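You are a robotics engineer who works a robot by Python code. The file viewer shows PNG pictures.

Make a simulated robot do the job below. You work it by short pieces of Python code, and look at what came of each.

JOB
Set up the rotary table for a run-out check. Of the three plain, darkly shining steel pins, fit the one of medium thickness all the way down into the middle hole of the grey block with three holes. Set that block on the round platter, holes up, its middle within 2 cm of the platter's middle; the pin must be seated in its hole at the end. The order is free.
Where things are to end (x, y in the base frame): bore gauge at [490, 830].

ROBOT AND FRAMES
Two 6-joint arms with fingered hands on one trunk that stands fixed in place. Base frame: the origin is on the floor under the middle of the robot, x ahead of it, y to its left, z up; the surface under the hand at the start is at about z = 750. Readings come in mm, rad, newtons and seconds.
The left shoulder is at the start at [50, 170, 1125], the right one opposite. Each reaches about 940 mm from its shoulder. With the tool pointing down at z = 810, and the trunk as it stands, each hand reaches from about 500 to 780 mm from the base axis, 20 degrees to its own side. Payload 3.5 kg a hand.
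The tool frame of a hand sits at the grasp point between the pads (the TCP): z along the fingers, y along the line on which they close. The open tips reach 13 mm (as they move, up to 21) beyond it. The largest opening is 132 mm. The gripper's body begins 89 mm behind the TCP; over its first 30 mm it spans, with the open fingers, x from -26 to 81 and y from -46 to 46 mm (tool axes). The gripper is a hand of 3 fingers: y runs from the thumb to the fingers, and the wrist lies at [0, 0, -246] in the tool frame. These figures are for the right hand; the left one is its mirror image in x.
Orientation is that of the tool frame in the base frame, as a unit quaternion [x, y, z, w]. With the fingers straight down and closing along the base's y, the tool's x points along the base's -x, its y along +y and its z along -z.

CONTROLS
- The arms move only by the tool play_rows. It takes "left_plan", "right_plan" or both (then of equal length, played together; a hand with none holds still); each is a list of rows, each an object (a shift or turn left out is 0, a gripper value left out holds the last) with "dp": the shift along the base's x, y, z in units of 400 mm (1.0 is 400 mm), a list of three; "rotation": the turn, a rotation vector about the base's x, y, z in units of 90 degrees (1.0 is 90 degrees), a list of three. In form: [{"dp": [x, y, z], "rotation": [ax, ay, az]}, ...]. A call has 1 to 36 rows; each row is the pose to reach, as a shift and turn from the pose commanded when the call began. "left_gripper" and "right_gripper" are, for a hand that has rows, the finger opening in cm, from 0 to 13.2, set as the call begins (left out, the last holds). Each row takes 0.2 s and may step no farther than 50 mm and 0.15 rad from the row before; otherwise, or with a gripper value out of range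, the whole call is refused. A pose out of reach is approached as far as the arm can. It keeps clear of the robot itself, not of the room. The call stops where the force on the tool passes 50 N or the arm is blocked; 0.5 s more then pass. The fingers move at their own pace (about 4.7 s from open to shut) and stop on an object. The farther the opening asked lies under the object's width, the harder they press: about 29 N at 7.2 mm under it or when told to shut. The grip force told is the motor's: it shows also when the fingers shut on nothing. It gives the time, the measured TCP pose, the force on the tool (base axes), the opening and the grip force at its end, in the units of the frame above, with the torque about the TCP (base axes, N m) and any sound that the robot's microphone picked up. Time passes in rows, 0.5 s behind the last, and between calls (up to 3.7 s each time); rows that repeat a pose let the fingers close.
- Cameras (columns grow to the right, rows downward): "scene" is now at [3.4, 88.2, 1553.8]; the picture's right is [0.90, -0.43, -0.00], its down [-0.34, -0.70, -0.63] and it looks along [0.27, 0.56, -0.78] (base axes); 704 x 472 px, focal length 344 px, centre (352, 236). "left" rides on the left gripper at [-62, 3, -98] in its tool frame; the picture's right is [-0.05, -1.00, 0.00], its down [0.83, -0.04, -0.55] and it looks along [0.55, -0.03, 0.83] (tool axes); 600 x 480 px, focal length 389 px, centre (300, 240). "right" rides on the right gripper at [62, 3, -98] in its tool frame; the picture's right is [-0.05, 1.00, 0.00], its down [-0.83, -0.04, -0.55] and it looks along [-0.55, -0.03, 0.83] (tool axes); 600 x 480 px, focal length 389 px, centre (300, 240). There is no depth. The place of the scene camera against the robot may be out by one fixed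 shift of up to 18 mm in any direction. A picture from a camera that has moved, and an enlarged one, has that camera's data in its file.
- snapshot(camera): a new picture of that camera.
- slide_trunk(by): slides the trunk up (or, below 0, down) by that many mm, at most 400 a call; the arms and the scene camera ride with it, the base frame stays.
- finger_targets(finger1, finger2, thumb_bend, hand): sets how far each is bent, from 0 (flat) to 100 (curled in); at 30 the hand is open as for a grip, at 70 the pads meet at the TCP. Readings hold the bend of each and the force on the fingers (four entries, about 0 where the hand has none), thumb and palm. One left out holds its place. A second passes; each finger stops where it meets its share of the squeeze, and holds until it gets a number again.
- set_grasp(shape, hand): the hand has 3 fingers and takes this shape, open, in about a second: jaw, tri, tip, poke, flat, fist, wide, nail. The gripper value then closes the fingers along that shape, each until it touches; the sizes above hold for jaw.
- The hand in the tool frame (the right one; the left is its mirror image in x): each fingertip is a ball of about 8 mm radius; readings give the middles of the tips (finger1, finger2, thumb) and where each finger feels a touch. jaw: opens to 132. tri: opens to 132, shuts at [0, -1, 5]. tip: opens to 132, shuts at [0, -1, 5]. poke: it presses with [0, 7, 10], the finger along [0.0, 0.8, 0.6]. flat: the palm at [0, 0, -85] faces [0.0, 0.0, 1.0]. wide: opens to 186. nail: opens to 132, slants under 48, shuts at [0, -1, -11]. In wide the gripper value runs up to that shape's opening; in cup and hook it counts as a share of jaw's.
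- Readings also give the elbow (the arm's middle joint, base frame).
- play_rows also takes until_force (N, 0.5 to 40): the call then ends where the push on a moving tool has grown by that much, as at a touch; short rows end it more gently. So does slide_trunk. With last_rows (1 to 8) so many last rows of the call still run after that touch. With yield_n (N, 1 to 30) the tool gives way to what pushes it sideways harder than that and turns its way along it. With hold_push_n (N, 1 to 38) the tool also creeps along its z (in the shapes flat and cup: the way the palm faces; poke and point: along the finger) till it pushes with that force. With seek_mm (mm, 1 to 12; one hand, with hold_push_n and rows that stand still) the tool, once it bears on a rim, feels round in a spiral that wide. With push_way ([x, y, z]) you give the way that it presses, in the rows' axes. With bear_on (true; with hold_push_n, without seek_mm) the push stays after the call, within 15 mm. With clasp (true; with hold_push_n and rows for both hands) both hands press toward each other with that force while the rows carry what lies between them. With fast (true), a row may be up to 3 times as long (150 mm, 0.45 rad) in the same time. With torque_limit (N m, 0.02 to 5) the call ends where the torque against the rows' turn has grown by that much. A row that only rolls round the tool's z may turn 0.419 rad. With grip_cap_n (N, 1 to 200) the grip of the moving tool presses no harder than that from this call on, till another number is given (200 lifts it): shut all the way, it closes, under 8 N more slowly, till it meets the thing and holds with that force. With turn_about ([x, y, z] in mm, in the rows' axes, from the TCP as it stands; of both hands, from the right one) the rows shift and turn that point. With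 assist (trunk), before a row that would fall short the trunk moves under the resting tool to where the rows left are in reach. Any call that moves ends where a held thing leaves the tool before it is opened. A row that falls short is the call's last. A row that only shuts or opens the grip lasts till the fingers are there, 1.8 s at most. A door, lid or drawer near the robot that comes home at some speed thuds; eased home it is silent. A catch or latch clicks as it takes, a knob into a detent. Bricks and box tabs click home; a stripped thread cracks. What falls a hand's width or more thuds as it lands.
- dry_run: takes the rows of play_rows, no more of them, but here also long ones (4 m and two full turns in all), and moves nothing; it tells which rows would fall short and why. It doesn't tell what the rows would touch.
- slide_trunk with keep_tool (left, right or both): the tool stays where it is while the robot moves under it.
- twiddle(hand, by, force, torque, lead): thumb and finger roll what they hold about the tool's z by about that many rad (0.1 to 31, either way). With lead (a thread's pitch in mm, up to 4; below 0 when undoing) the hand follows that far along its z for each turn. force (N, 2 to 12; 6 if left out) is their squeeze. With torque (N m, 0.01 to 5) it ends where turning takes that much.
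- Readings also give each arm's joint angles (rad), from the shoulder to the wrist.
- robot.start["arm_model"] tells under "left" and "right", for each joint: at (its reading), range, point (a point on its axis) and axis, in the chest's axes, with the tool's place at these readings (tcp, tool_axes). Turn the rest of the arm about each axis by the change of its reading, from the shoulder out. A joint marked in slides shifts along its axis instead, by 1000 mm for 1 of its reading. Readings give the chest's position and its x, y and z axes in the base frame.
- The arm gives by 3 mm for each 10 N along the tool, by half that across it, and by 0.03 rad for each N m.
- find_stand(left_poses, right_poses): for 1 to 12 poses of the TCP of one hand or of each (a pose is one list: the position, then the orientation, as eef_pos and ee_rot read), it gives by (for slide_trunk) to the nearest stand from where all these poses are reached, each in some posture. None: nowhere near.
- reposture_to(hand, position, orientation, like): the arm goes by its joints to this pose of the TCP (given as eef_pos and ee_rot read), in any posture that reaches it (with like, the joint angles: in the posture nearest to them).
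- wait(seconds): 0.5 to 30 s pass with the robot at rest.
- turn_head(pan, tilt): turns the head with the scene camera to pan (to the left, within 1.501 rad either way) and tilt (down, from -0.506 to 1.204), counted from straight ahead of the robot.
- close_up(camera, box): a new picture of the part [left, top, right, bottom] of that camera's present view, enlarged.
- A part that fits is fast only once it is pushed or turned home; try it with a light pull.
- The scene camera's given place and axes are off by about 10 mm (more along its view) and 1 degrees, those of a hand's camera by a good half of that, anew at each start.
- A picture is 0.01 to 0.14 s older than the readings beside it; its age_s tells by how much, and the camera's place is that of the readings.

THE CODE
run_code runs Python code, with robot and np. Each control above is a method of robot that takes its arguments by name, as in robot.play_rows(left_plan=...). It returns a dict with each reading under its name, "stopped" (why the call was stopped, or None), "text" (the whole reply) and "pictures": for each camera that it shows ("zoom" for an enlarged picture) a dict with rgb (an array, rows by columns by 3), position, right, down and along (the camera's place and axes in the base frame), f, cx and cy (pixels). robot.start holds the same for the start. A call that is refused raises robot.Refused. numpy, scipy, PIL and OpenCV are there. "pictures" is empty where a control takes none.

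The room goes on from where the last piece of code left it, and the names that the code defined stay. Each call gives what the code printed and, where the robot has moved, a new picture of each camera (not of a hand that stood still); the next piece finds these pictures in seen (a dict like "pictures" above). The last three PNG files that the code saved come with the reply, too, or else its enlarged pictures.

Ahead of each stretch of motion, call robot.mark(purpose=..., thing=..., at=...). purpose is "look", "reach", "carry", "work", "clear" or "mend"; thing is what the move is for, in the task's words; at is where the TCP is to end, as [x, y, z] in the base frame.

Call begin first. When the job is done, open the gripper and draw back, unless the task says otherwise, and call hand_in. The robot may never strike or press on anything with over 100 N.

Request:
begin()

```text
The code runs in /workdir/runs/start0.
time_s: 0.0
left_eef_pos: [418.2, 525.2, 1087.6]
left_ee_rot: [0.0, 1.0, 0.0, 0.0]
left_contact_force: [0.2, -0.3, 0.8]
left_ft_torque: [0.02, 0.04, -0.01]
left_width: 131.6
left_grip_force: 0.1
left_shape: jaw
left_bend: [30.0, 30.0, 30.0]
left_finger forces: [0.1, 0.0, 0.0, 0.0, 0.0, 0.1]
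left_fingertips: [[-12.2, 74.0, 5.9], [12.3, 74.1, 5.1], [-0.3, -74.6, 4.1]]
left_joint angles: [0.766, 1.962, 0.0, 0.131, 0.0, -1.962, 0.805]
left_elbow: [348.5, 459.5, 1297.0]
right_eef_pos: [669.7, 16.8, 1058.9]
right_ee_rot: [0.0, 1.0, 0.001, 0.0]
right_contact_force: [0.7, -0.5, 1.5]
right_ft_torque: [0.0, -0.01, -0.03]
right_width: 132.3
right_grip_force: 0.1
right_shape: jaw
right_bend: [30.0, 30.0, 30.0]
right_finger forces: [0.0, 0.2, 0.0, 0.0, 0.0, 0.1]
right_fingertips: [[11.6, 74.0, 4.9], [-12.4, 74.0, 5.3], [0.7, -74.4, 3.6]]
right_joint angles: [-0.291, 1.845, 0.0, 0.251, 0.0, -1.845, -1.281]
right_elbow: [580.3, -11.8, 1282.0]
trunk travel left (down, up): [-610.0, 100.0]
chest position: [0.1, 1.5, 1123.4]
chest axes: [[1.0, 0.0004, -0.0009], [-0.0004, 1.0, -0.0007], [0.0009, 0.0007, 1.0]]
head pan, tilt: [1.121, 0.892]
at 0 s; pictures: scene, right, left
```

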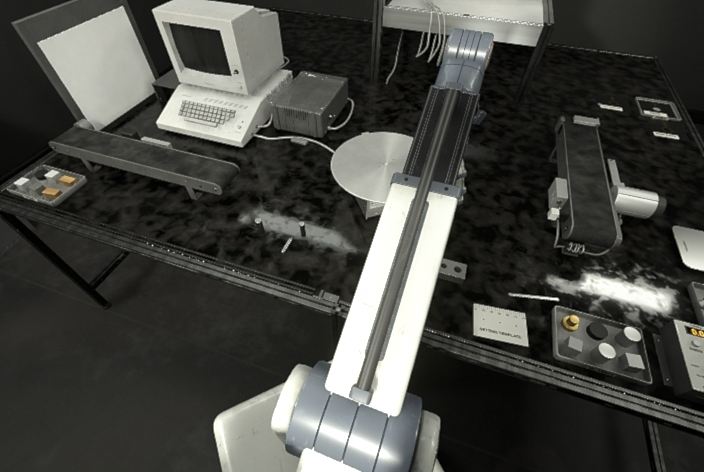

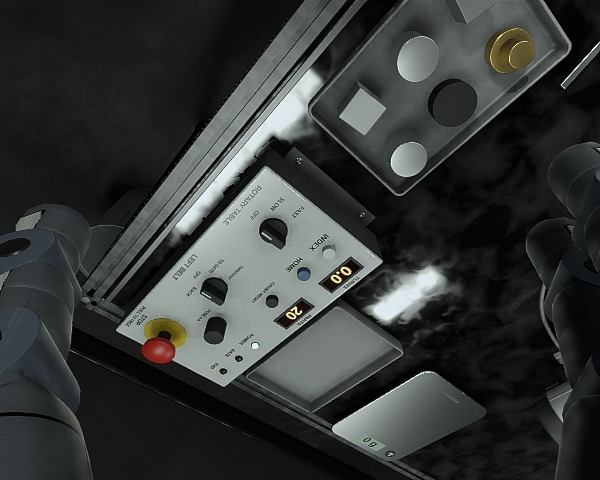

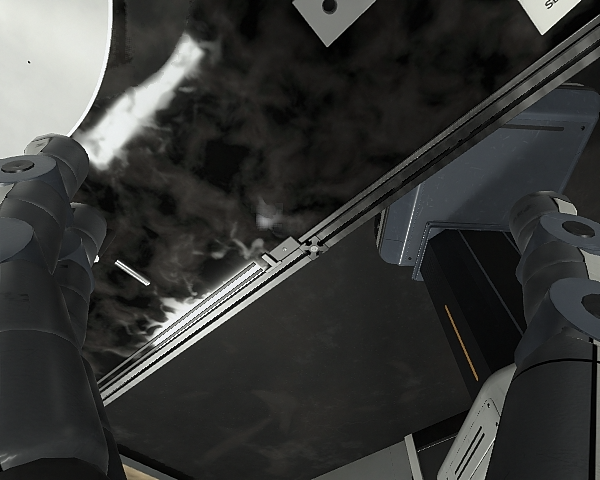

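```python
import numpy as np
from PIL import Image
print(robot.start.keys())
for k,p in robot.start['pictures'].items():
    print(k,{a:(b if a!='rgb' else b.shape) for a,b in p.items()})
print(robot.start['arm_model'])
z1=robot.close_up(camera='scene',box=[230,190,340,270])
z2=robot.close_up(camera='scene',box=[410,230,530,320])
z3=robot.close_up(camera='scene',box=[310,110,490,240])
print(z1['text'])
```

```text
dict_keys(['stopped', 'text', 'time_s', 'left_eef_pos', 'left_ee_rot', 'left_contact_force', 'left_ft_torque', 'left_width', 'left_grip_force', 'left_shape', 'left_bend', 'left_finger forces', 'left_fingertips', 'left_joint angles', 'left_elbow', 'right_eef_pos', 'right_ee_rot', 'right_contact_force', 'right_ft_torque', 'right_width', 'right_grip_force', 'right_shape', 'right_bend', 'right_finger forces', 'right_fingertips', 'right_joint angles', 'right_elbow', 'trunk travel left (down, up)', 'chest position', 'chest axes', 'head pan, tilt', 'pictures', 'arm_model'])
scene {'position': array([   3.4,   88.2, 1553.8]), 'right': array([ 9.006e-01, -4.346e-01, -5.000e-04]), 'down': array([-0.3389, -0.7016, -0.6269]), 'along': array([ 0.2721,  0.5647, -0.7791]), 'f': 343.5, 'cx': 352.0, 'cy': 236.0, 'age_s': 0.093, 'rgb': (472, 704, 3)}
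right {'position': array([ 607.7,   19.5, 1156.5]), 'right': array([ 5.010e-02,  9.988e-01, -4.000e-04]), 'down': array([ 0.8313, -0.0416,  0.5543]), 'along': array([ 0.5537, -0.0281, -0.8323]), 'f': 389.2, 'cx': 300.0, 'cy': 240.0, 'age_s': 0.072, 'rgb': (480, 600, 3)}
left {'position': array([ 480.8,  526.6, 1185.1]), 'right': array([ 5.220e-02, -9.986e-01,  2.000e-04]), 'down': array([-0.8306, -0.0433,  0.5552]), 'along': array([-0.5544, -0.0292, -0.8317]), 'f': 389.2, 'cx': 300.0, 'cy': 240.0, 'age_s': 0.083, 'rgb': (480, 600, 3)}
{'left': {'at': [0.76655, 1.96245, 0.0, 0.1316, 0.0, -1.96245, 0.80477], 'range': [[-1.8675, 1.8675], [0.66323, 2.40855], [0.0, 0.0], [0.0, 0.27925], [-2.86234, 2.86234], [-2.00713, 2.00713], [-3.00197, 3.00197]], 'point': [[49.1, 169.3, -129.1], [49.0, 169.2, 0.9], [248.6, 361.5, 115.7], [349.5, 458.6, 173.8], [349.5, 458.6, 173.8], [416.1, 522.7, 212.1], [416.2, 522.8, 147.1]], 'axis': [[-0.0009, -0.0007, 1.0], [0.6936, -0.7204, 0.0001], [0.0, 0.0, 0.0], [0.6655, 0.6408, 0.3828], [-0.6655, -0.6408, -0.3828], [0.6936, -0.7203, 0.0001], [-0.0009, -0.0008, 1.0]], 'slides': [False, False, False, True, False, False, False], 'tcp': [416.3, 522.9, -34.3], 'tool_axes': [[-1.0, -0.0004, -0.0009], [-0.0004, 1.0, 0.0008], [0.0009, 0.0008, -1.0]]}, 'right': {'at': [-0.2906, 1.84516, 0.0, 0.25115, 0.0, -1.84499, -1.28055], 'range': [[-1.8675, 1.8675], [0.66323, 2.40855], [0.0, 0.0], [0.0, 0.27925], [-2.86234, 2.86234], [-2.00713, 2.00713], [-3.00197, 3.00197]], 'point': [[49.1, -170.7, -129.3], [49.0, -170.8, 0.7], [325.6, -88.1, 82.3], [575.6, -13.3, 156.0], [575.6, -13.3, 156.0], [667.8, 14.2, 183.2], [667.9, 14.3, 118.2]], 'axis': [[0.0009, 0.0007, -1.0], [0.2865, -0.9581, -0.0004], [0.0, 0.0, 0.0], [0.922, 0.2756, 0.2719], [0.922, 0.2756, 0.2719],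 [0.2865, -0.9581, -0.0004], [0.001, 0.0007, -1.0]], 'slides': [False, False, False, True, False, False, False], 'tcp': [668.1, 14.4, -63.1], 'tool_axes': [[-1.0, -0.0004, -0.001], [-0.0004, 1.0, 0.0007], [0.001, 0.0007, -1.0]]}}
5.90 times; it has an f, cx and cy of its own
at 0 s; pictures: 002_zoom.png, 003_zoom.png, 004_zoom.png
```

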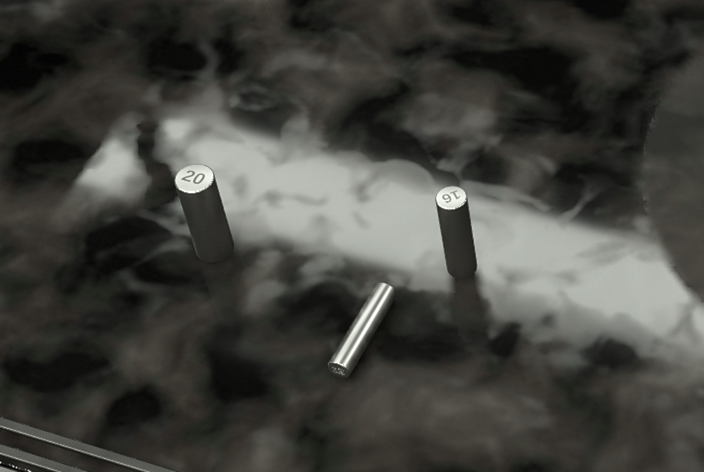

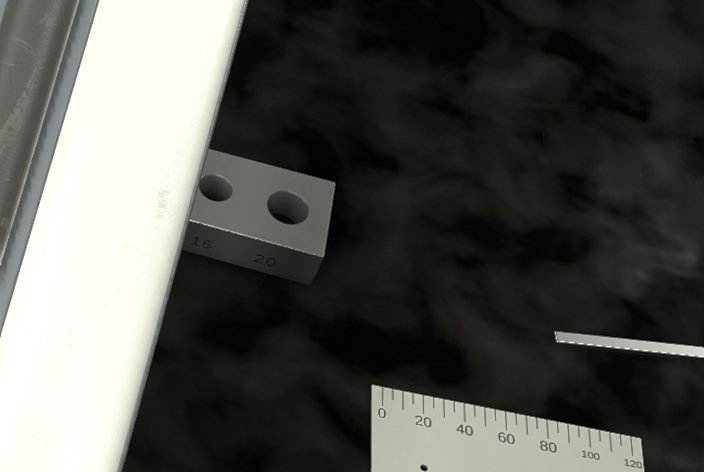

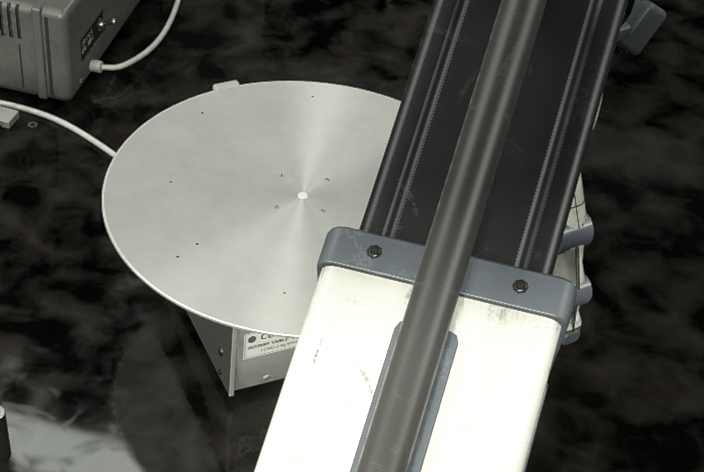

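```python
def ray(p,u,v):
    d=p['along']+p['right']*(u-p['cx'])/p['f']+p['down']*(v-p['cy'])/p['f']
    return np.array(p['position'],float), d/np.linalg.norm(d)
def onz(p,u,v,z):
    o,d=ray(p,u,v); return o+d*(z-o[2])/d[2]
def proj(p,X):
    d=np.array(X,float)-p['position']; a=d@p['along']
    return np.array([p['cx']+p['f']*(d@p['right'])/a,p['cy']+p['f']*(d@p['down'])/a])
def tri(rs):
    A=np.zeros((3,3));b=np.zeros(3)
    for o,d in rs:
        M=np.eye(3)-np.outer(d,d);A+=M;b+=M@o
    X=np.linalg.solve(A,b)
    return X,[np.linalg.norm(np.cross(X-o,d)) for o,d in rs]
np.set_printoptions(precision=2,suppress=True)
Z1,Z2,Z3=[z['pictures']['zoom'] for z in (z1,z2,z3)]
S0=robot.start['pictures']['scene'];L0=robot.start['pictures']['left'];R0=robot.start['pictures']['right']
print('pin16 base',onz(Z1,462,268,750),'pin20 base',onz(Z1,214,249,750))
for z in (800,810,820): print(z,onz(Z1,451,197,z),onz(Z1,194,179,z))
print('pin12',onz(Z1,339,369,756),onz(Z1,386,289,756))
for z in (780,790): print('holes',onz(Z2,216,187,z),onz(Z2,288,207,z),onz(Z2,335,183,z),onz(Z2,323,256,z))
print('blockbase',onz(Z2,310,284,750))
for z in (800,820,840,860): print('platter',onz(Z3,302,195,z))
a=robot.close_up(camera='scene',box=[275,230,305,260])
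b=robot.close_up(camera='left',box=[80,230,180,310])
c=robot.close_up(camera='left',box=[280,0,380,80])
```

```text
pin16 base [154.15 736.06 750.  ] pin20 base [ 43.89 803.25 750.  ]
800 [155.84 740.27 800.  ] [ 45.29 806.78 800.  ]
810 [153.82 731.62 810.  ] [ 44.74 797.24 810.  ]
820 [151.79 722.97 820.  ] [ 44.18 787.71 820.  ]
pin12 [ 76.72 697.96 756.  ] [113.87 735.1  756.  ]
holes [452.99 448.19 780.  ] [478.93 422.03 780.  ] [509.75 423.53 780.  ] [476.94 390.55 780.  ]
holes [447.18 443.54 790.  ] [472.79 417.72 790.  ] [503.2  419.19 790.  ] [470.82 386.64 790.  ]
blockbase [478.87 391.55 750.  ]
platter [507.91 867.42 800.  ]
platter [494.52 846.75 820.  ]
platter [481.14 826.07 840.  ]
platter [467.75 805.4  860.  ]
at 0 s; pictures: 005_zoom.png, 006_zoom.png, 007_zoom.png
```

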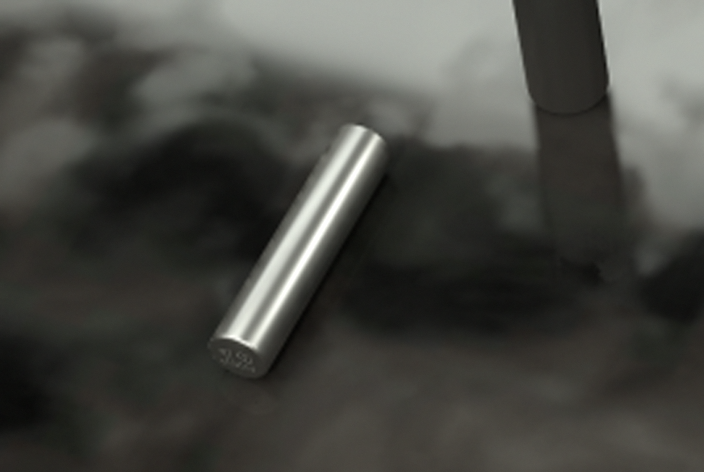

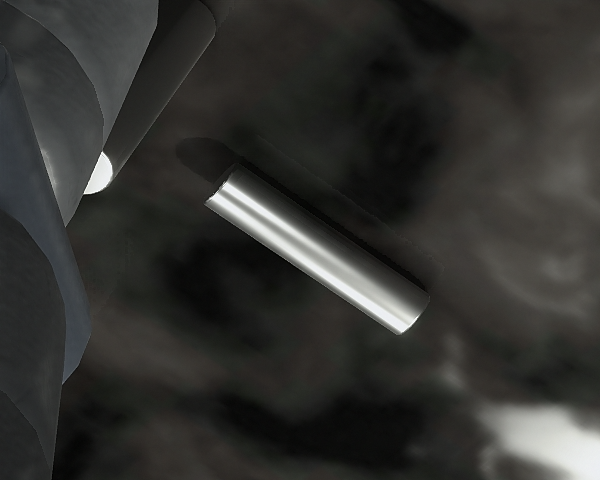

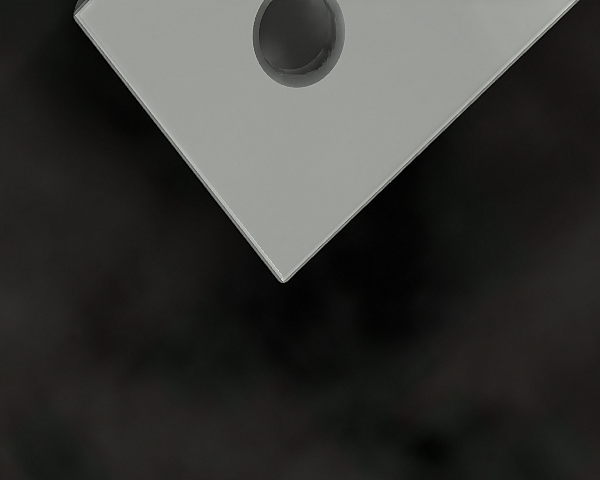

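```python
import cv2,pickle
from scipy.spatial.transform import Rotation as Rot, Slerp
A,B,C=[z['pictures']['zoom'] for z in (a,b,c)]
print(tri([ray(A,237,357),ray(B,414,314)]))
print(tri([ray(A,363,142),ray(B,221,187)]))
print('pin16 top',tri([ray(Z1,451,197),ray(B,88,170)]))
print('block',onz(C,283,283,780),onz(C,74,16,780),onz(C,299,35,780))
def mosaic(cam,k=4):
    W,H=(704,472) if cam=='scene' else (600,480)
    out=np.zeros((H*k,W*k,3),np.uint8);first=None
    for i in range(k):
        for j in range(k):
            z=robot.close_up(camera=cam,box=[W*j/k,H*i/k,W*(j+1)/k,H*(i+1)/k])['pictures']['zoom']
            if first is None: first=dict(z)
            out[i*H:(i+1)*H,j*W:(j+1)*W]=z['rgb']
    first['rgb']=out
    print(first['f'],first['cx'],first['cy'],z['f'],z['cx']+W*(k-1),z['cy']+H*(k-1))
    return first
ML0=mosaic('left',4)
MS0=mosaic('scene',4)
Image.fromarray(ML0['rgb']).resize((1500,1200)).save('ml0.png')
Image.fromarray(MS0['rgb']).resize((1760,1180)).save('ms0.png')
print(robot.start['left_ee_rot'],robot.start['left_eef_pos'])
```

```text
(array([ 78.97, 736.53, 714.08]), [np.float64(5.674269777978306), np.float64(5.67426977797849)])
(array([118.52, 777.08, 714.13]), [np.float64(6.452358789593385), np.float64(6.452358789593473)])
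pin16 top (array([162.19, 777.15, 766.48]), [np.float64(6.082968847463735), np.float64(6.082968847463903)])
block [429.83 498.25 780.  ] [463.85 532.44 780.  ] [463.18 498.91 780.  ]
1556.9 1200.0 960.0 1556.9 1200.0 960.0
1374.1 1408.0 944.0 1374.1 1408.0 944.0
[0.0, 1.0, 0.0, 0.0] [418.2, 525.2, 1087.6]
at 0 s; pictures: ml0.png, ms0.png
```

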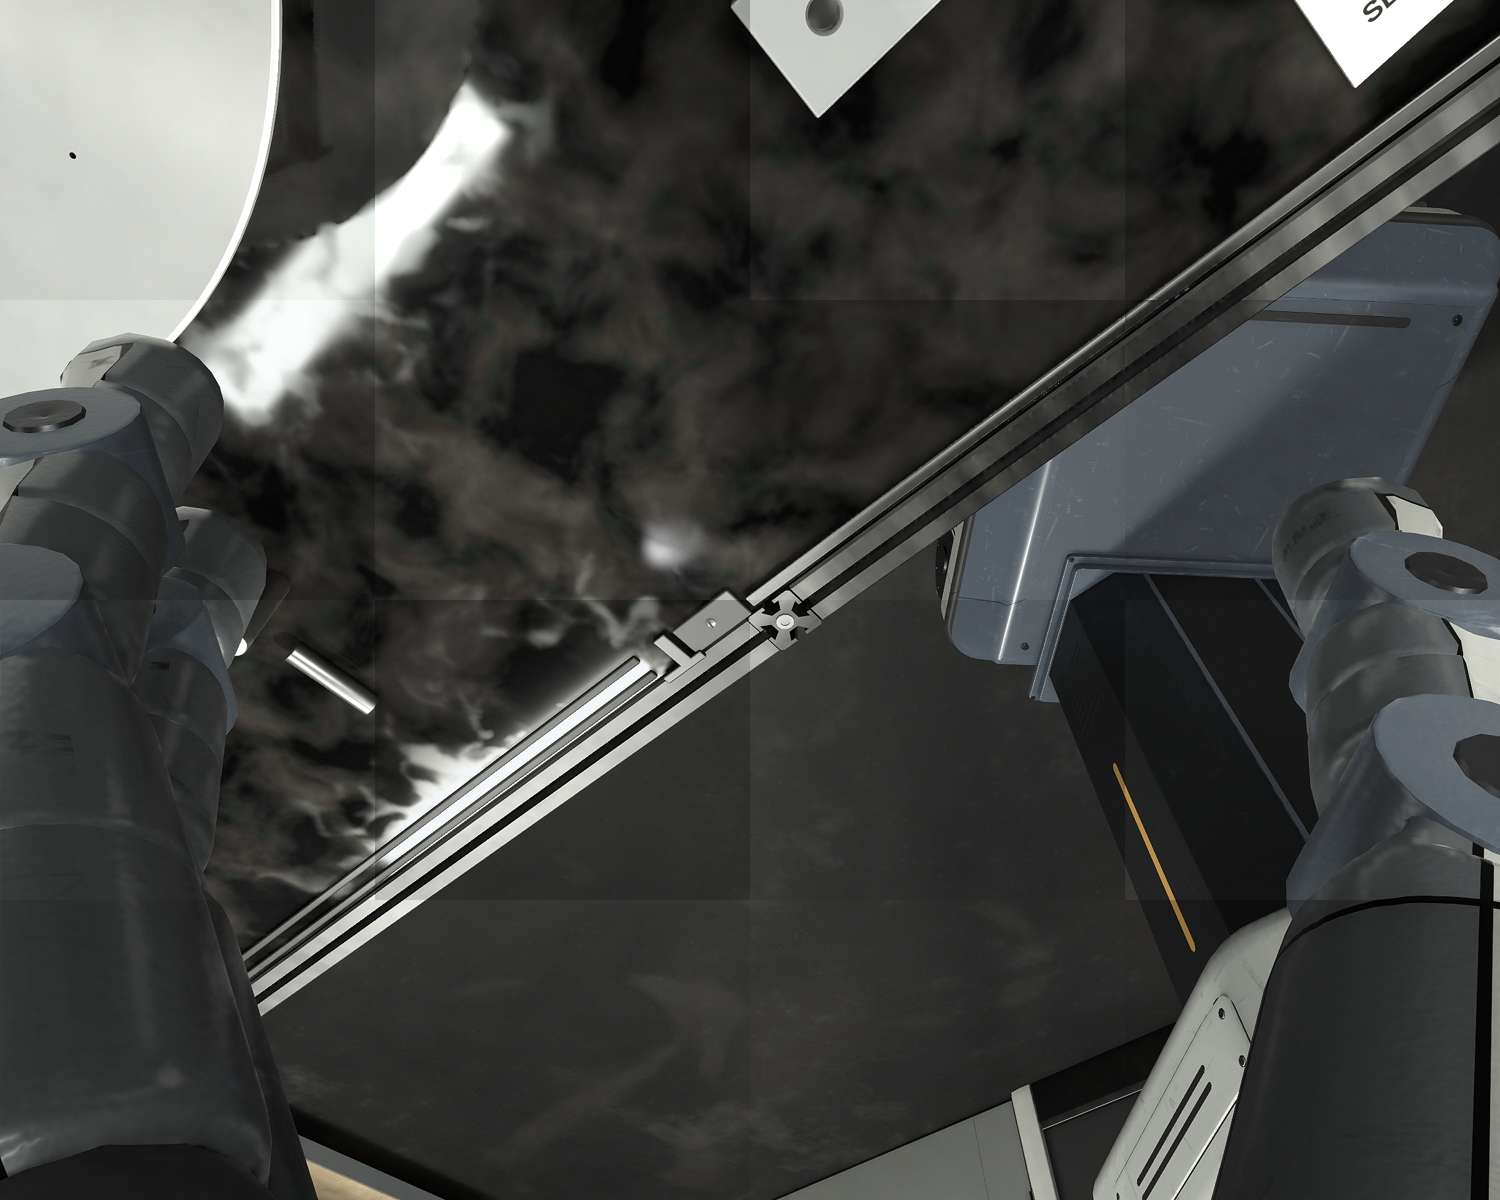

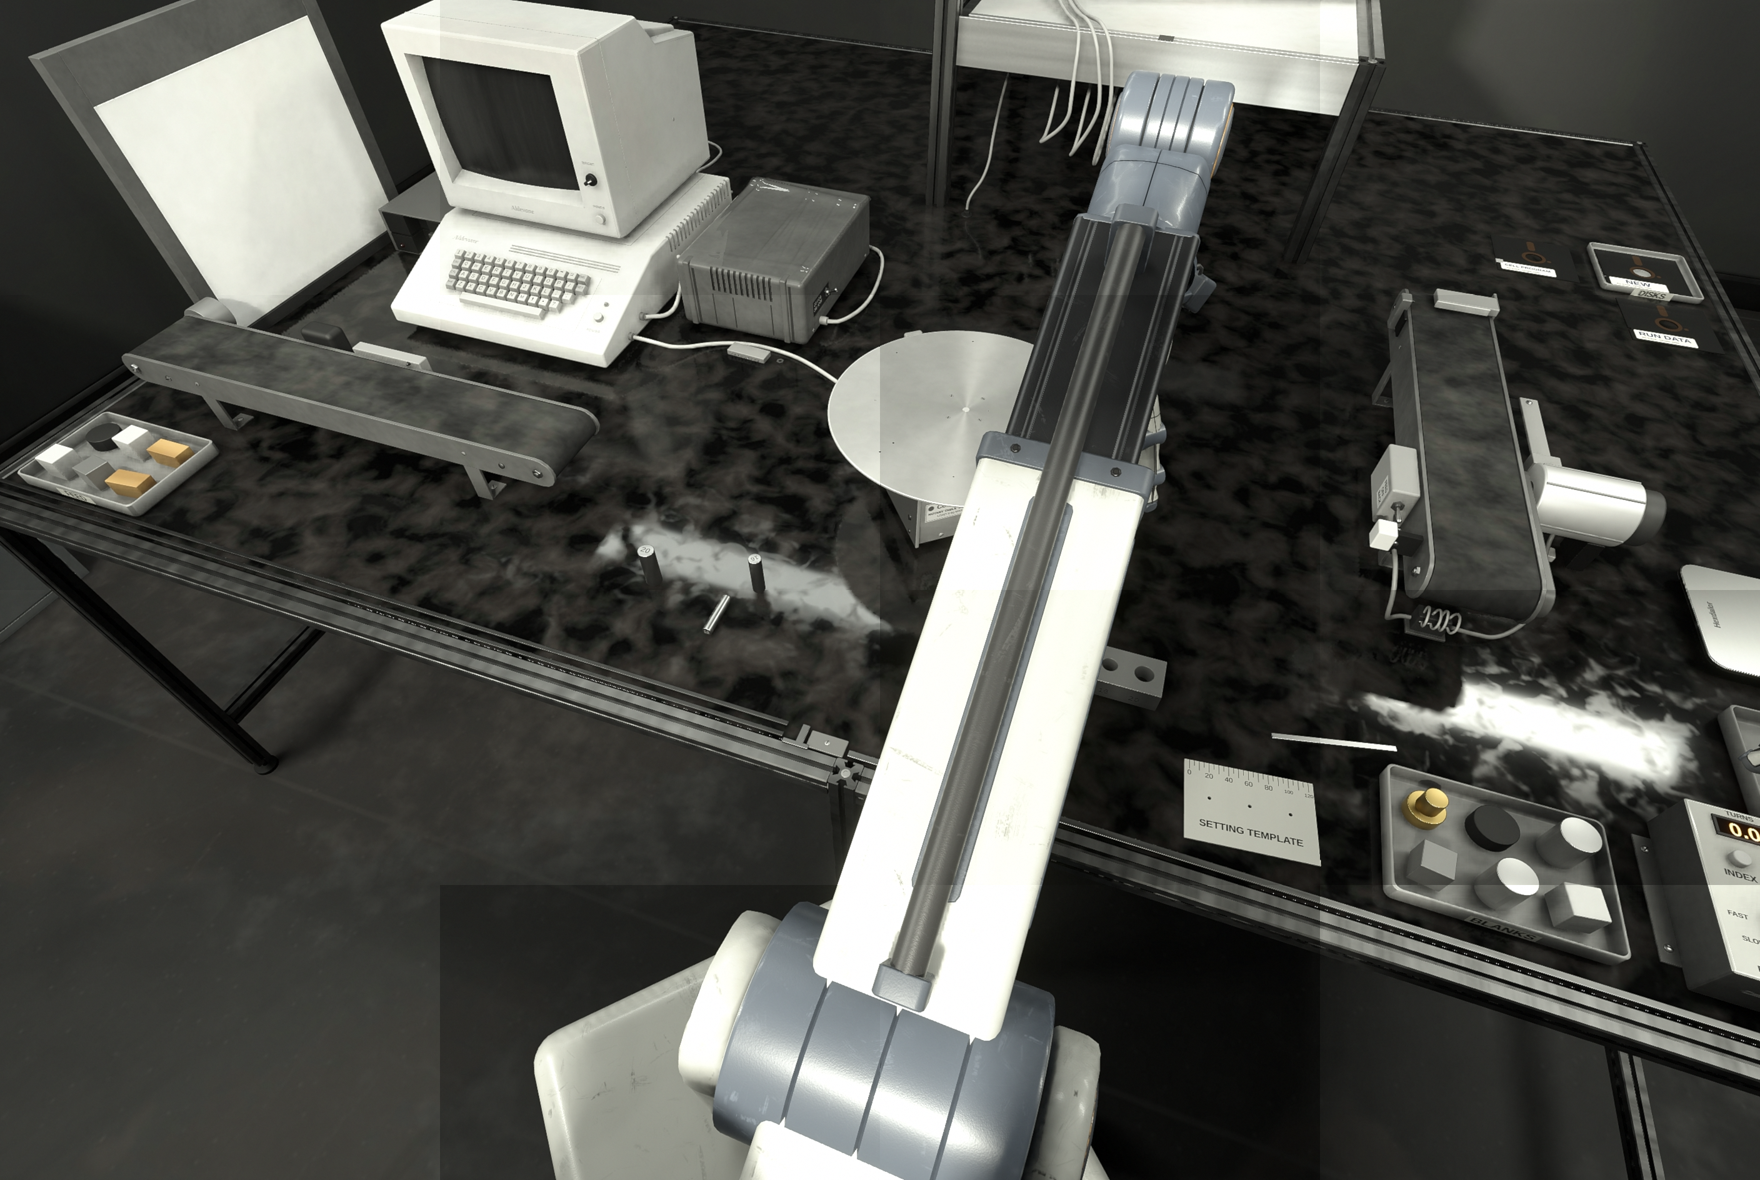

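```python
RD=Rot.from_quat([0,1,0,0])
def ori(yaw,tilt=0):
    # tilt>0: fingers lean toward tool -x (camera side up)
    return Rot.from_euler('z',yaw,degrees=True)*RD*Rot.from_euler('y',-tilt,degrees=True)
cmd={'p':np.array(robot.start['left_eef_pos'],float),'R':RD}
def mkrows(poses):
    return [{'dp':list(map(float,(p-cmd['p'])/400)),'rotation':list(map(float,(R*cmd['R'].inv()).as_rotvec()/(np.pi/2)))} for p,R in poses]
def path(p1,R1,via=(),step=35,rstep=0.11,rwin=(0,1),nmin=2):
    P=[cmd['p']]+[np.array(v,float) for v in via]+[np.array(p1,float)]
    def bez(t):
        Q=list(P)
        while len(Q)>1: Q=[(1-t)*Q[i]+t*Q[i+1] for i in range(len(Q)-1)]
        return Q[0]
    rv=(R1*cmd['R'].inv()).as_rotvec()
    for n in range(nmin,37):
        out=[]
        for i in range(1,n+1):
            t=i/n; s=t*t*(3-2*t)
            w=np.clip((t-rwin[0])/(rwin[1]-rwin[0]),0,1); w=w*w*(3-2*w)
            out.append((bez(s),Rot.from_rotvec(rv*w)*cmd['R']))
        al=[(cmd['p'],cmd['R'])]+out
        if max(np.linalg.norm(al[i+1][0]-al[i][0]) for i in range(n))<=step and max((al[i+1][1]*al[i][1].inv()).magnitude() for i in range(n))<=rstep: return out
    raise Exception('too long')
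log=[]
def show(r):
    print('t',r['time_s'],'stopped',r['stopped'])
    for k in ('eef_pos','ee_rot','contact_force','ft_torque','width','grip_force','bend','finger forces','fingertips','joint angles'): print(' ',k,r.get('left_'+k))
    print('  chest',r.get('chest position'))
def play(poses,**kw):
    r=robot.play_rows(left_plan=mkrows(poses),**kw)
    cmd['p'],cmd['R']=poses[-1][0].copy(),poses[-1][1]
    log.append(r);show(r);return r
tgt=[185,752,885]
ps=path(tgt,ori(-45),via=[[200,740,1000]],step=42)
print(len(ps),robot.dry_run(left_plan=mkrows(ps))['text'])
robot.mark(purpose='reach',thing='steel pin of medium thickness',at=tgt)
r1=play(ps,left_gripper=5.0)
```

```text
16 every row is in reach
left fingertips at the last pose, as now bent (base frame): [[245.0, 794.0, 881.0], [228.0, 811.0, 881.0], [131.0, 697.0, 882.0]]
t 4.3 stopped None
  eef_pos [184.6, 750.0, 885.4]
  ee_rot [0.383, 0.924, 0.001, 0.002]
  contact_force [0.3, 0.4, -0.3]
  ft_torque [0.0, 0.0, -0.02]
  width 50.1
  grip_force 0.1
  bend [55.0, 55.0, 55.0]
  finger forces [0.0, 0.1, 0.1, 0.0, 0.0, 0.0]
  fingertips [[-11.3, 33.2, 4.5], [11.7, 33.3, 4.6], [0.0, -34.1, 4.8]]
  joint angles [1.346, 1.587, 0.0, 0.175, 0.005, -1.583, -0.56]
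  chest [-0.2, 1.8, 1123.4]
at 4 s; pictures: scene, left
```

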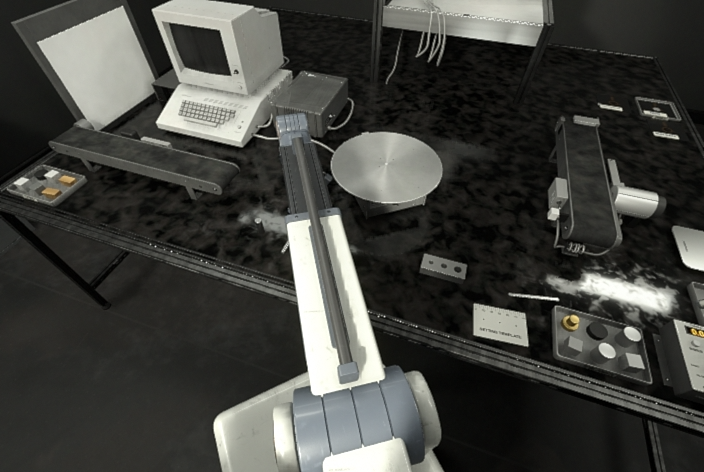

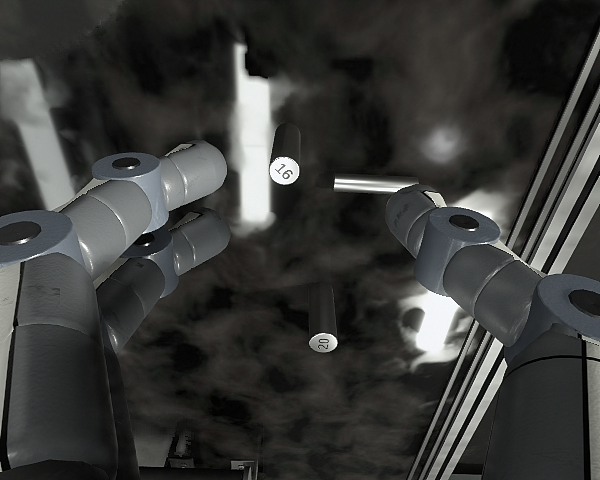

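```python
L1=seen['left']
print({a:b for a,b in L1.items() if a!='rgb'})
ML1=mosaic('left',4);MS1=mosaic('scene',4)
def tool(r): return np.array(r['left_eef_pos'],float),Rot.from_quat(r['left_ee_rot'])
def drawtips(M,r,img=None):
    img=M['rgb'].copy() if img is None else img
    p,R=tool(r)
    for t in r['left_fingertips']:
        X=p+R.apply(t);u=proj(M,X);d=(X-M['position'])@M['along']
        cv2.circle(img,tuple(map(int,u)),int(8*M['f']/d),(255,0,0),2);cv2.circle(img,tuple(map(int,u)),3,(255,0,0),-1)
    return img
img=drawtips(ML1,r1)
Image.fromarray(img[400:1500,500:1900]).save('a.png')
zb=robot.close_up(camera='scene',box=[405,240,483,292])['pictures']['zoom']
zp=robot.close_up(camera='scene',box=[315,122,459,218])['pictures']['zoom']
Image.fromarray(zb['rgb']).save('b.png');Image.fromarray(zp['rgb']).save('c.png')
for z in (800,805,810): print(z,onz(L1,284.5,171,z),onz(L1,323,343,z))
```

```text
{'position': array([229.4, 707.8, 983.1]), 'right': array([-0.67, -0.74, -0.  ]), 'down': array([-0.62,  0.56,  0.55]), 'along': array([-0.41,  0.37, -0.83]), 'f': 389.2, 'cx': 300.0, 'cy': 240.0, 'age_s': 0.069}
1556.9 1200.0 960.0 1556.9 1200.0 960.0
1374.1 1408.0 944.0 1374.1 1408.0 944.0
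800 [175.89 767.67 800.  ] [ 66.06 834.82 800.  ]
805 [177.35 766.03 805.  ] [ 70.52 831.35 805.  ]
810 [178.81 764.4  810.  ] [ 74.98 827.88 810.  ]
at 4 s; pictures: a.png, b.png, c.png
```

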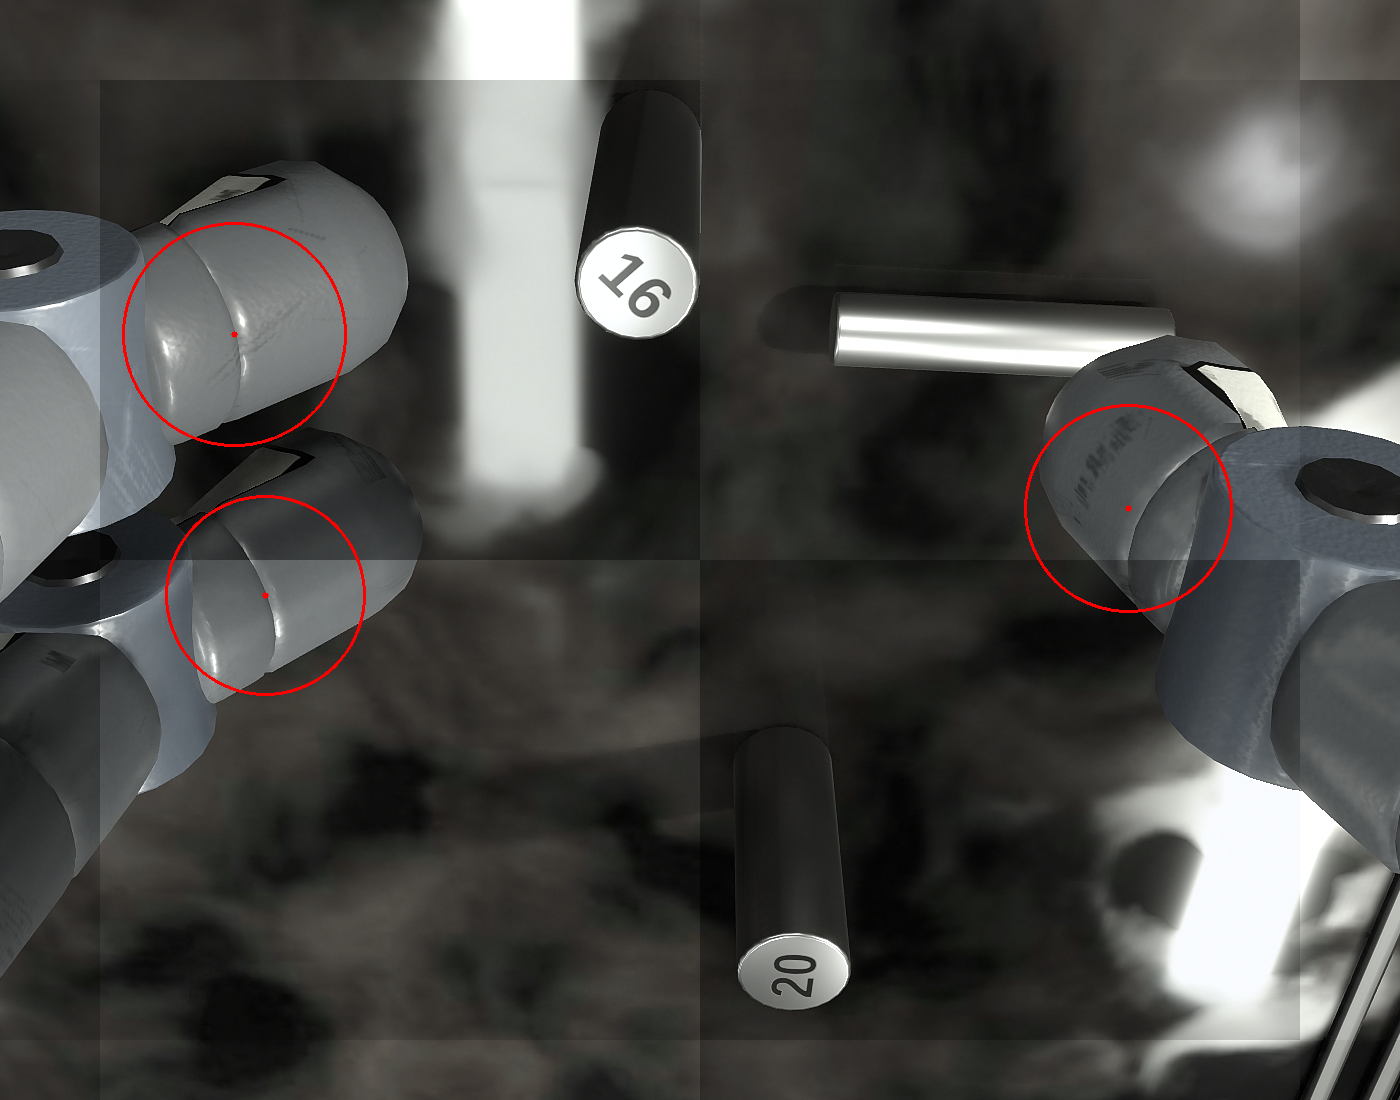

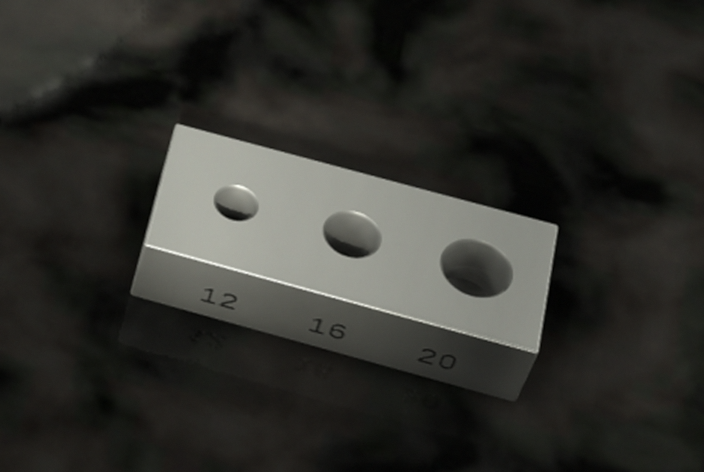

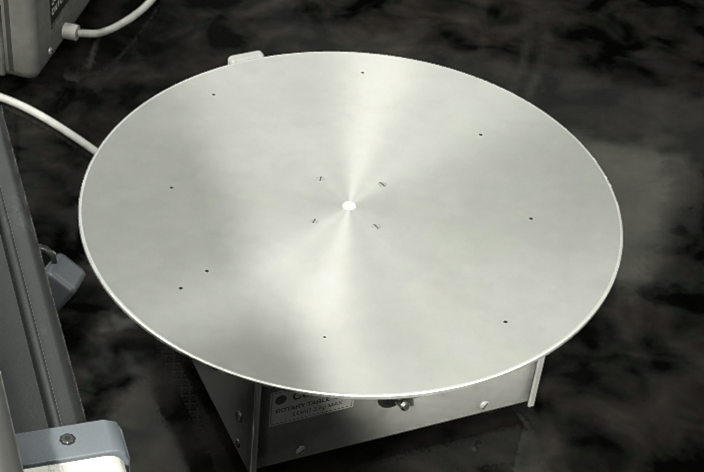

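```python
def ortho(M,x0,x1,y0,y1,z,s=2.0):
    xs=np.arange(x0,x1,1/s);ys=np.arange(y1,y0,-1/s)
    X,Y=np.meshgrid(xs,ys);D=np.stack([X,Y,np.full_like(X,z)],-1)-M['position']
    a=D@M['along'];u=M['cx']+M['f']*(D@M['right'])/a-0.5;v=M['cy']+M['f']*(D@M['down'])/a-0.5
    return cv2.remap(M['rgb'],u.astype('f'),v.astype('f'),cv2.INTER_LINEAR)
def gam(im,g=0.55): return (255*(im/255.)**g).astype(np.uint8)
ims=[gam(ortho(M,-50,350,500,950,750,1.5)) for M in (ML0,ML1,MS0)]
Image.fromarray(np.hstack(ims)).save('a.png')
def crop(M,u,v,w=150,k=3,g=0.7):
    im=M['rgb'][max(0,v-w):v+w,max(0,u-w):u+w]
    return cv2.resize(gam(im,g),None,fx=k,fy=k,interpolation=cv2.INTER_CUBIC)
Image.fromarray(np.hstack([crop(ML1,798,672,150,2),crop(ML1,822,928,150,2),crop(ML1,1650,845,150,2)])).save('b.png')
```

```text
at 4 s; pictures: a.png, b.png
```

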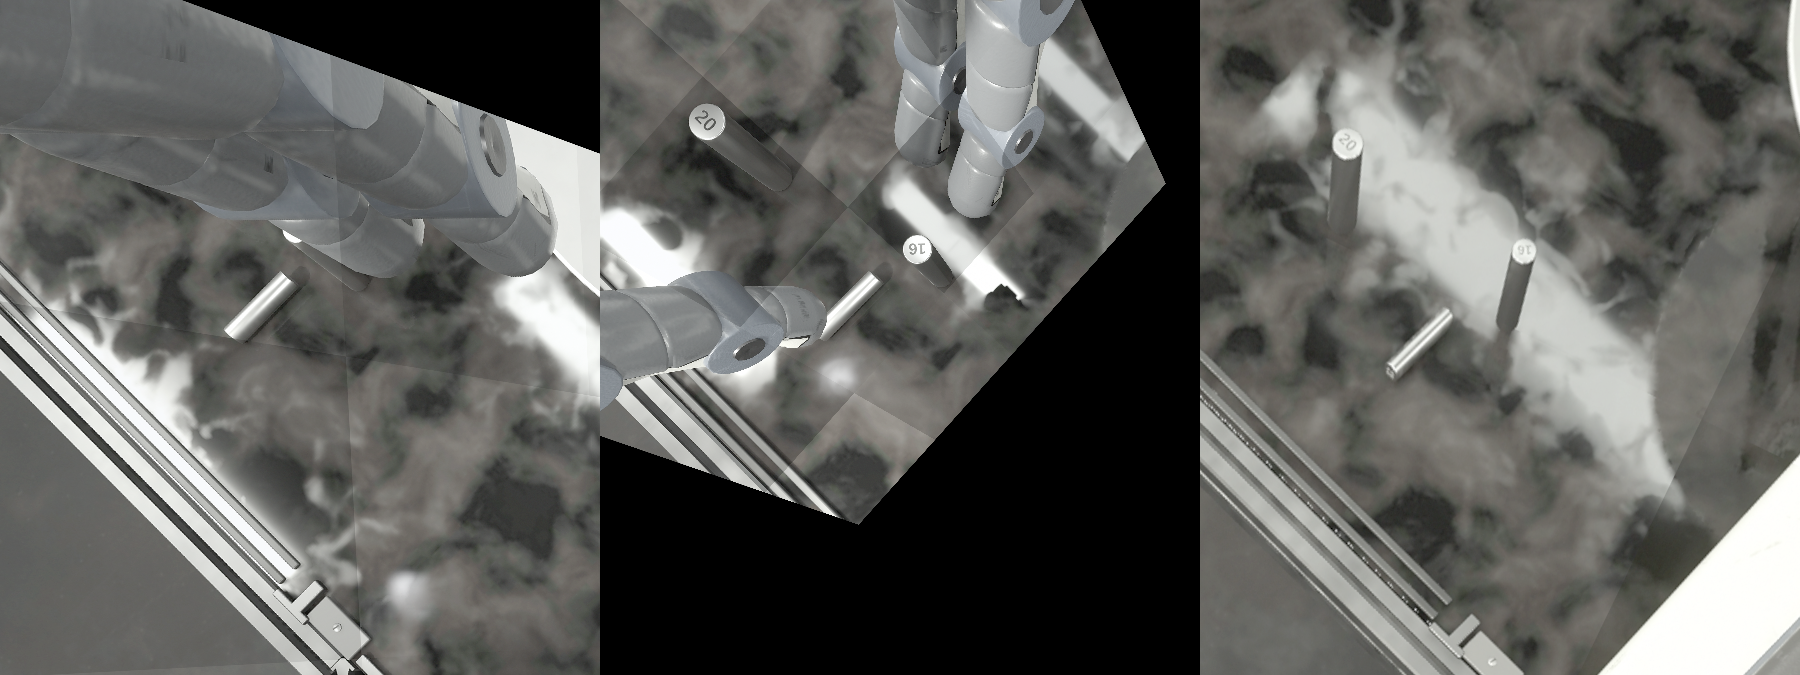

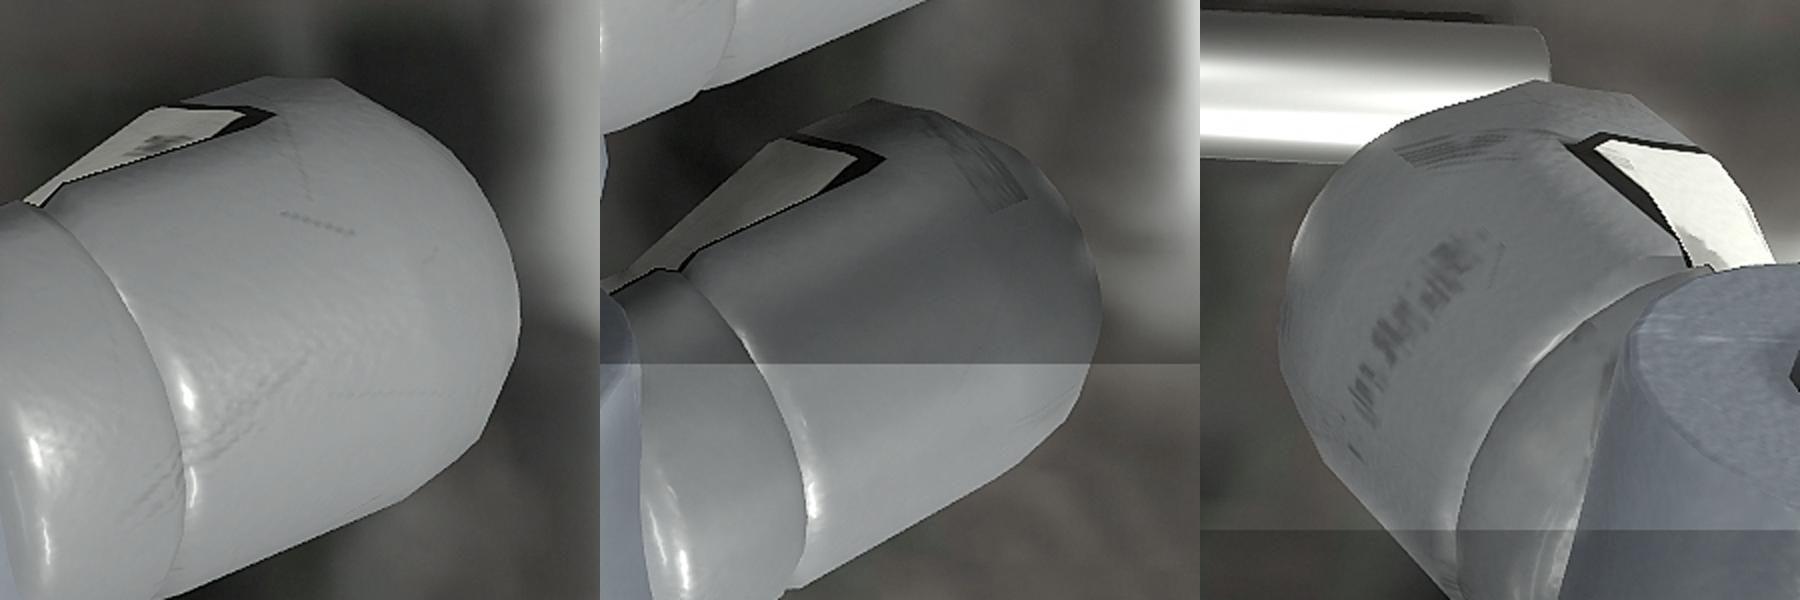

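```python
from scipy.optimize import least_squares
views={'L0':('left',ML0),'L1':('left',ML1),'S0':('scene',MS0),'S1':('scene',MS1)}
def toM(M,Z,u,v): return np.array([M['cx']+(u-Z['cx'])/Z['f']*M['f'],M['cy']+(v-Z['cy'])/Z['f']*M['f']])
def corr(M,c,n=np.zeros(6)):
    Rm=np.array([M['right'],M['down'],M['along']]).T
    out=dict(M);out['position']=M['position']+Rm@c[:3]+n[:3]
    R2=Rot.from_rotvec(n[3:]).as_matrix()@Rm@Rot.from_rotvec(c[3:6]).as_matrix()
    out['right'],out['down'],out['along']=R2.T
    return out
p1,Rt1=tool(r1)
# hand camera in the tool frame (nominal)
CT=dict(ML1);CT['position']=Rt1.inv().apply(ML1['position']-p1)
for k in ('right','down','along'): CT[k]=Rt1.inv().apply(ML1[k])
print(CT['position'])
tipobs=[([-12,33.2,4.7],(797,674)),([12,33.2,4.7],(821,929)),([0,-33.9,4.2],(1646,848)),
        ([-12,74,5],(148*1.6,404*1.6)),([12,74,5],(200*1.6,570*1.6)),([0,-74.7,4],(1345*1.6,546*1.6))]
pts={'p12a':[('L0',toM(ML0,B,221,187)),('L1',(1335,729)),('S0',toM(MS0,A,363,142))],
     'p12b':[('L0',toM(ML0,B,414,314)),('S0',toM(MS0,A,237,357))],
     'p16':[('L1',(1137.5,683)),('S0',toM(MS0,Z1,451,197))],
     'p20':[('L1',(1294,1371)),('S0',toM(MS0,Z1,194,179))],
     'c1':[('L0',toM(ML0,C,283,283)),('S1',toM(MS1,zb,145,244))],
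     'c2':[('L0',toM(ML0,C,74,16)),('S1',toM(MS1,zb,176,124))],
     'h12':[('L0',toM(ML0,C,299,35)),('S1',toM(MS1,zb,236,202))],
     'scr':[('L0',(711*1.6,623*1.6)),('S0',(827*1.6,743.5*1.6))],
     'scr2':[('L0',(785*1.6,622*1.6)),('S0',(845.5*1.6,773*1.6))],
     'tpl':[('L0',(1355*1.6,87*1.6)),('S0',(1184.5*1.6,837*1.6))],
     'dot':[('L0',(72.5*1.6,155.5*1.6)),('S1',toM(MS1,zp,324.5,337))]}
plane=[]
def rays(M,uv):
    uv=np.array(uv,float);d=M['along']+np.outer((uv[:,0]-M['cx'])/M['f'],M['right'])+np.outer((uv[:,1]-M['cy'])/M['f'],M['down']);return d
def onzs(M,uv,z):
    d=rays(M,uv);return M['position']+d*((z-M['position'][2])/d[:,2])[:,None]
sol={}
def solve(verbose=True):
    names=list(views)
    def unpack(x):
        c={'left':x[0:6],'scene':x[6:12]}
        return c,x[12],{n:corr(views[n][1],c[views[n][0]],x[13+6*i:19+6*i]) for i,n in enumerate(names)}
    def res(x,parts=False):
        c,zt,V=unpack(x);o={}
        o['prior']=np.r_[x[0:3]/5,x[3:6]/0.012,x[6:9]/15,x[9:12]/0.02,(zt-750)/5]
        o['noise']=np.concatenate([np.r_[x[13+6*i:16+6*i]/0.3,x[16+6*i:19+6*i]/0.0015] for i in range(len(names))])
        ct=corr(CT,c['left'])
        o['tips']=np.concatenate([(proj(ct,X)-u)/7 for X,u in tipobs])
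        l=[]
        for k,ob in pts.items():
            X,_=tri([ray(V[n],*u) for n,u in ob])
            for n,u in ob: l.append((proj(V[n],X)-u)/np.hypot(1.0,0.3*V[n]['f']/np.linalg.norm(X-V[n]['position'])))
        o['pts']=np.concatenate(l)
        for n1,n2,u1,u2 in plane:
            o[n1+n2]=((onzs(V[n1],u1,zt)-onzs(V[n2],u2,zt))[:,:2]/0.6).ravel()
        return o if parts else np.concatenate(list(o.values()))
    x0=np.zeros(13+6*len(names));x0[12]=750
    if 'x' in sol: x0[:len(sol['x'])]=sol['x']
    sc=np.r_[[1,1,1,.002,.002,.002]*2,1,[1,1,1,.002,.002,.002]*len(names)]
    s=least_squares(res,x0,x_scale=sc,loss='soft_l1',f_scale=2)
    sol['x']=s.x;sol['c'],sol['zt'],sol['V']=unpack(s.x)
    if verbose:
        sd=np.sqrt(np.diag(np.linalg.inv(s.jac.T@s.jac)))
        print('left',s.x[:3],np.degrees(s.x[3:6]),'sd',sd[:3],np.degrees(sd[3:6]));print('scene',s.x[6:9],np.degrees(s.x[9:12]),'zt',s.x[12],sd[12])
        print({k:(len(v),round(float(np.sqrt(np.mean(v**2))),2)) for k,v in res(s.x,True).items()})
        for k,ob in pts.items():
            X,e=tri([ray(sol['V'][n],*u) for n,u in ob]);print(k,X,np.array(e))
solve()
def match(n1,n2,box,s=2.0,w=18,rad=5,st=18,thr=0.8):
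    V=sol['V'];zt=sol['zt'];x0,x1,y0,y1=box
    def prep(M):
        im=ortho(M,x0,x1,y0,y1,zt,s).astype('f');g=np.log(im[...,0]+8)
        ok=(im.sum(-1)>0)&(im[...,0]<130)
        return cv2.GaussianBlur(g,(0,0),0.8*s)-cv2.GaussianBlur(g,(0,0),5*s),ok
    (a,oa),(b,ob)=prep(V[n1]),prep(V[n2]);W=int(w*s);Rr=int(rad*s);U1=[];U2=[]
    for i in range(W+Rr,a.shape[0]-W-Rr,int(st*s)):
        for j in range(W+Rr,a.shape[1]-W-Rr,int(st*s)):
            if not oa[i-W:i+W,j-W:j+W].all() or not ob[i-W:i+W,j-W:j+W].all(): continue
            m=cv2.matchTemplate(b[i-W-Rr:i+W+Rr,j-W-Rr:j+W+Rr],a[i-W:i+W,j-W:j+W],cv2.TM_CCOEFF_NORMED)
            _,mx,_,(u,v)=cv2.minMaxLoc(m)
            if mx<thr or min(u,v)<1 or max(u,v)>2*Rr-1: continue
            Hs=np.array([[m[v,u+1]+m[v,u-1]-2*mx,(m[v+1,u+1]+m[v-1,u-1]-m[v+1,u-1]-m[v-1,u+1])/4],[0,m[v+1,u]+m[v-1,u]-2*mx]]);Hs[1,0]=Hs[0,1]
            ev=np.linalg.eigvalsh(-Hs)
            if ev[0]<0.2*ev[1]: continue
            du,dv=-np.linalg.solve(Hs,[(m[v,u+1]-m[v,u-1])/2,(m[v+1,u]-m[v-1,u])/2])
            X1=[x0+j/s,y1-i/s,zt];X2=[x0+(j+u+du-Rr)/s,y1-(i+v+dv-Rr)/s,zt]
            if X1[0]+X1[1]<770: continue
            U1.append(proj(V[n1],X1));U2.append(proj(V[n2],X2))
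    print(n1,n2,len(U1))
    plane[:]=[q for q in plane if (q[0],q[1])!=(n1,n2)]
    if U1: plane.append((n1,n2,np.array(U1),np.array(U2)))
for pr in (('L0','L1'),('L0','S0'),('L0','S1'),('L1','S0'),('L1','S1'),('S0','S1')): match(*pr,(-200,600,300,1100))
solve()
```

```text
[-61.8    2.2  -97.51]
left [-2.69  3.26 -4.74] [-0.81 -0.12  0.11] sd [0.55 0.64 0.52] [0.29 0.19 0.21]
scene [  0.59 -12.55  -3.09] [1.09 0.38 0.07] zt 750.0 5.0
{'prior': (13, 0.61), 'noise': (24, 0.05), 'tips': (12, 0.56), 'pts': (46, 0.07)}
p12a [133.66 769.98 757.47] [0.06 0.02 0.05]
p12b [ 95.2  732.17 755.97] [0.04 0.04]
p16 [175.81 771.94 806.02] [0.04 0.04]
p20 [ 63.21 841.05 805.22] [0.06 0.06]
c1 [422.52 500.46 777.9 ] [0.02 0.02]
c2 [457.34 535.3  777.39] [0. 0.]
h12 [456.6  501.14 778.35] [0.04 0.04]
scr [162.85 535.38 752.81] [0.06 0.06]
scr2 [166.01 494.49 753.5 ] [0.02 0.02]
tpl [440.68 283.79 751.21] [0. 0.]
dot [415.51 727.81 877.8 ] [0.01 0.01]
L0 L1 14
L0 S0 62
L0 S1 100
L1 S0 104
L1 S1 97
S0 S1 292
left [-2.57  3.7  -4.6 ] [-0.6  -0.13 -0.14] sd [0.33 0.31 0.5 ] [0.07 0.09 0.14]
scene [ 3.42 -9.16 -3.22] [ 1.27  0.2  -0.2 ] zt 749.2083346154159 0.8053827410824564
{'prior': (13, 0.57), 'noise': (24, 0.39), 'tips': (12, 0.72), 'pts': (46, 0.26), 'L0L1': (28, 0.33), 'L0S0': (124, 0.61), 'L0S1': (200, 0.45), 'L1S0': (208, 0.39), 'L1S1': (194, 0.43), 'S0S1': (584, 0.17)}
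p12a [133.25 770.02 756.4 ] [0.32 0.41 0.26]
p12b [ 94.78 731.81 754.95] [0.14 0.14]
p16 [175.4  772.61 804.54] [0.2 0.2]
p20 [ 62.1  841.51 803.57] [0.03 0.03]
c1 [423.31 501.16 777.31] [0.06 0.06]
c2 [457.98 536.18 776.95] [0.11 0.11]
h12 [457.38 501.99 777.88] [0.13 0.13]
scr [163.55 535.09 751.7 ] [0.01 0.01]
scr2 [166.93 494.19 752.32] [0.05 0.05]
tpl [442.58 284.79 750.62] [0.06 0.06]
dot [415.01 728.6  877.45] [0.07 0.07]
at 4 s; pictures: none, as the robot has not moved
```

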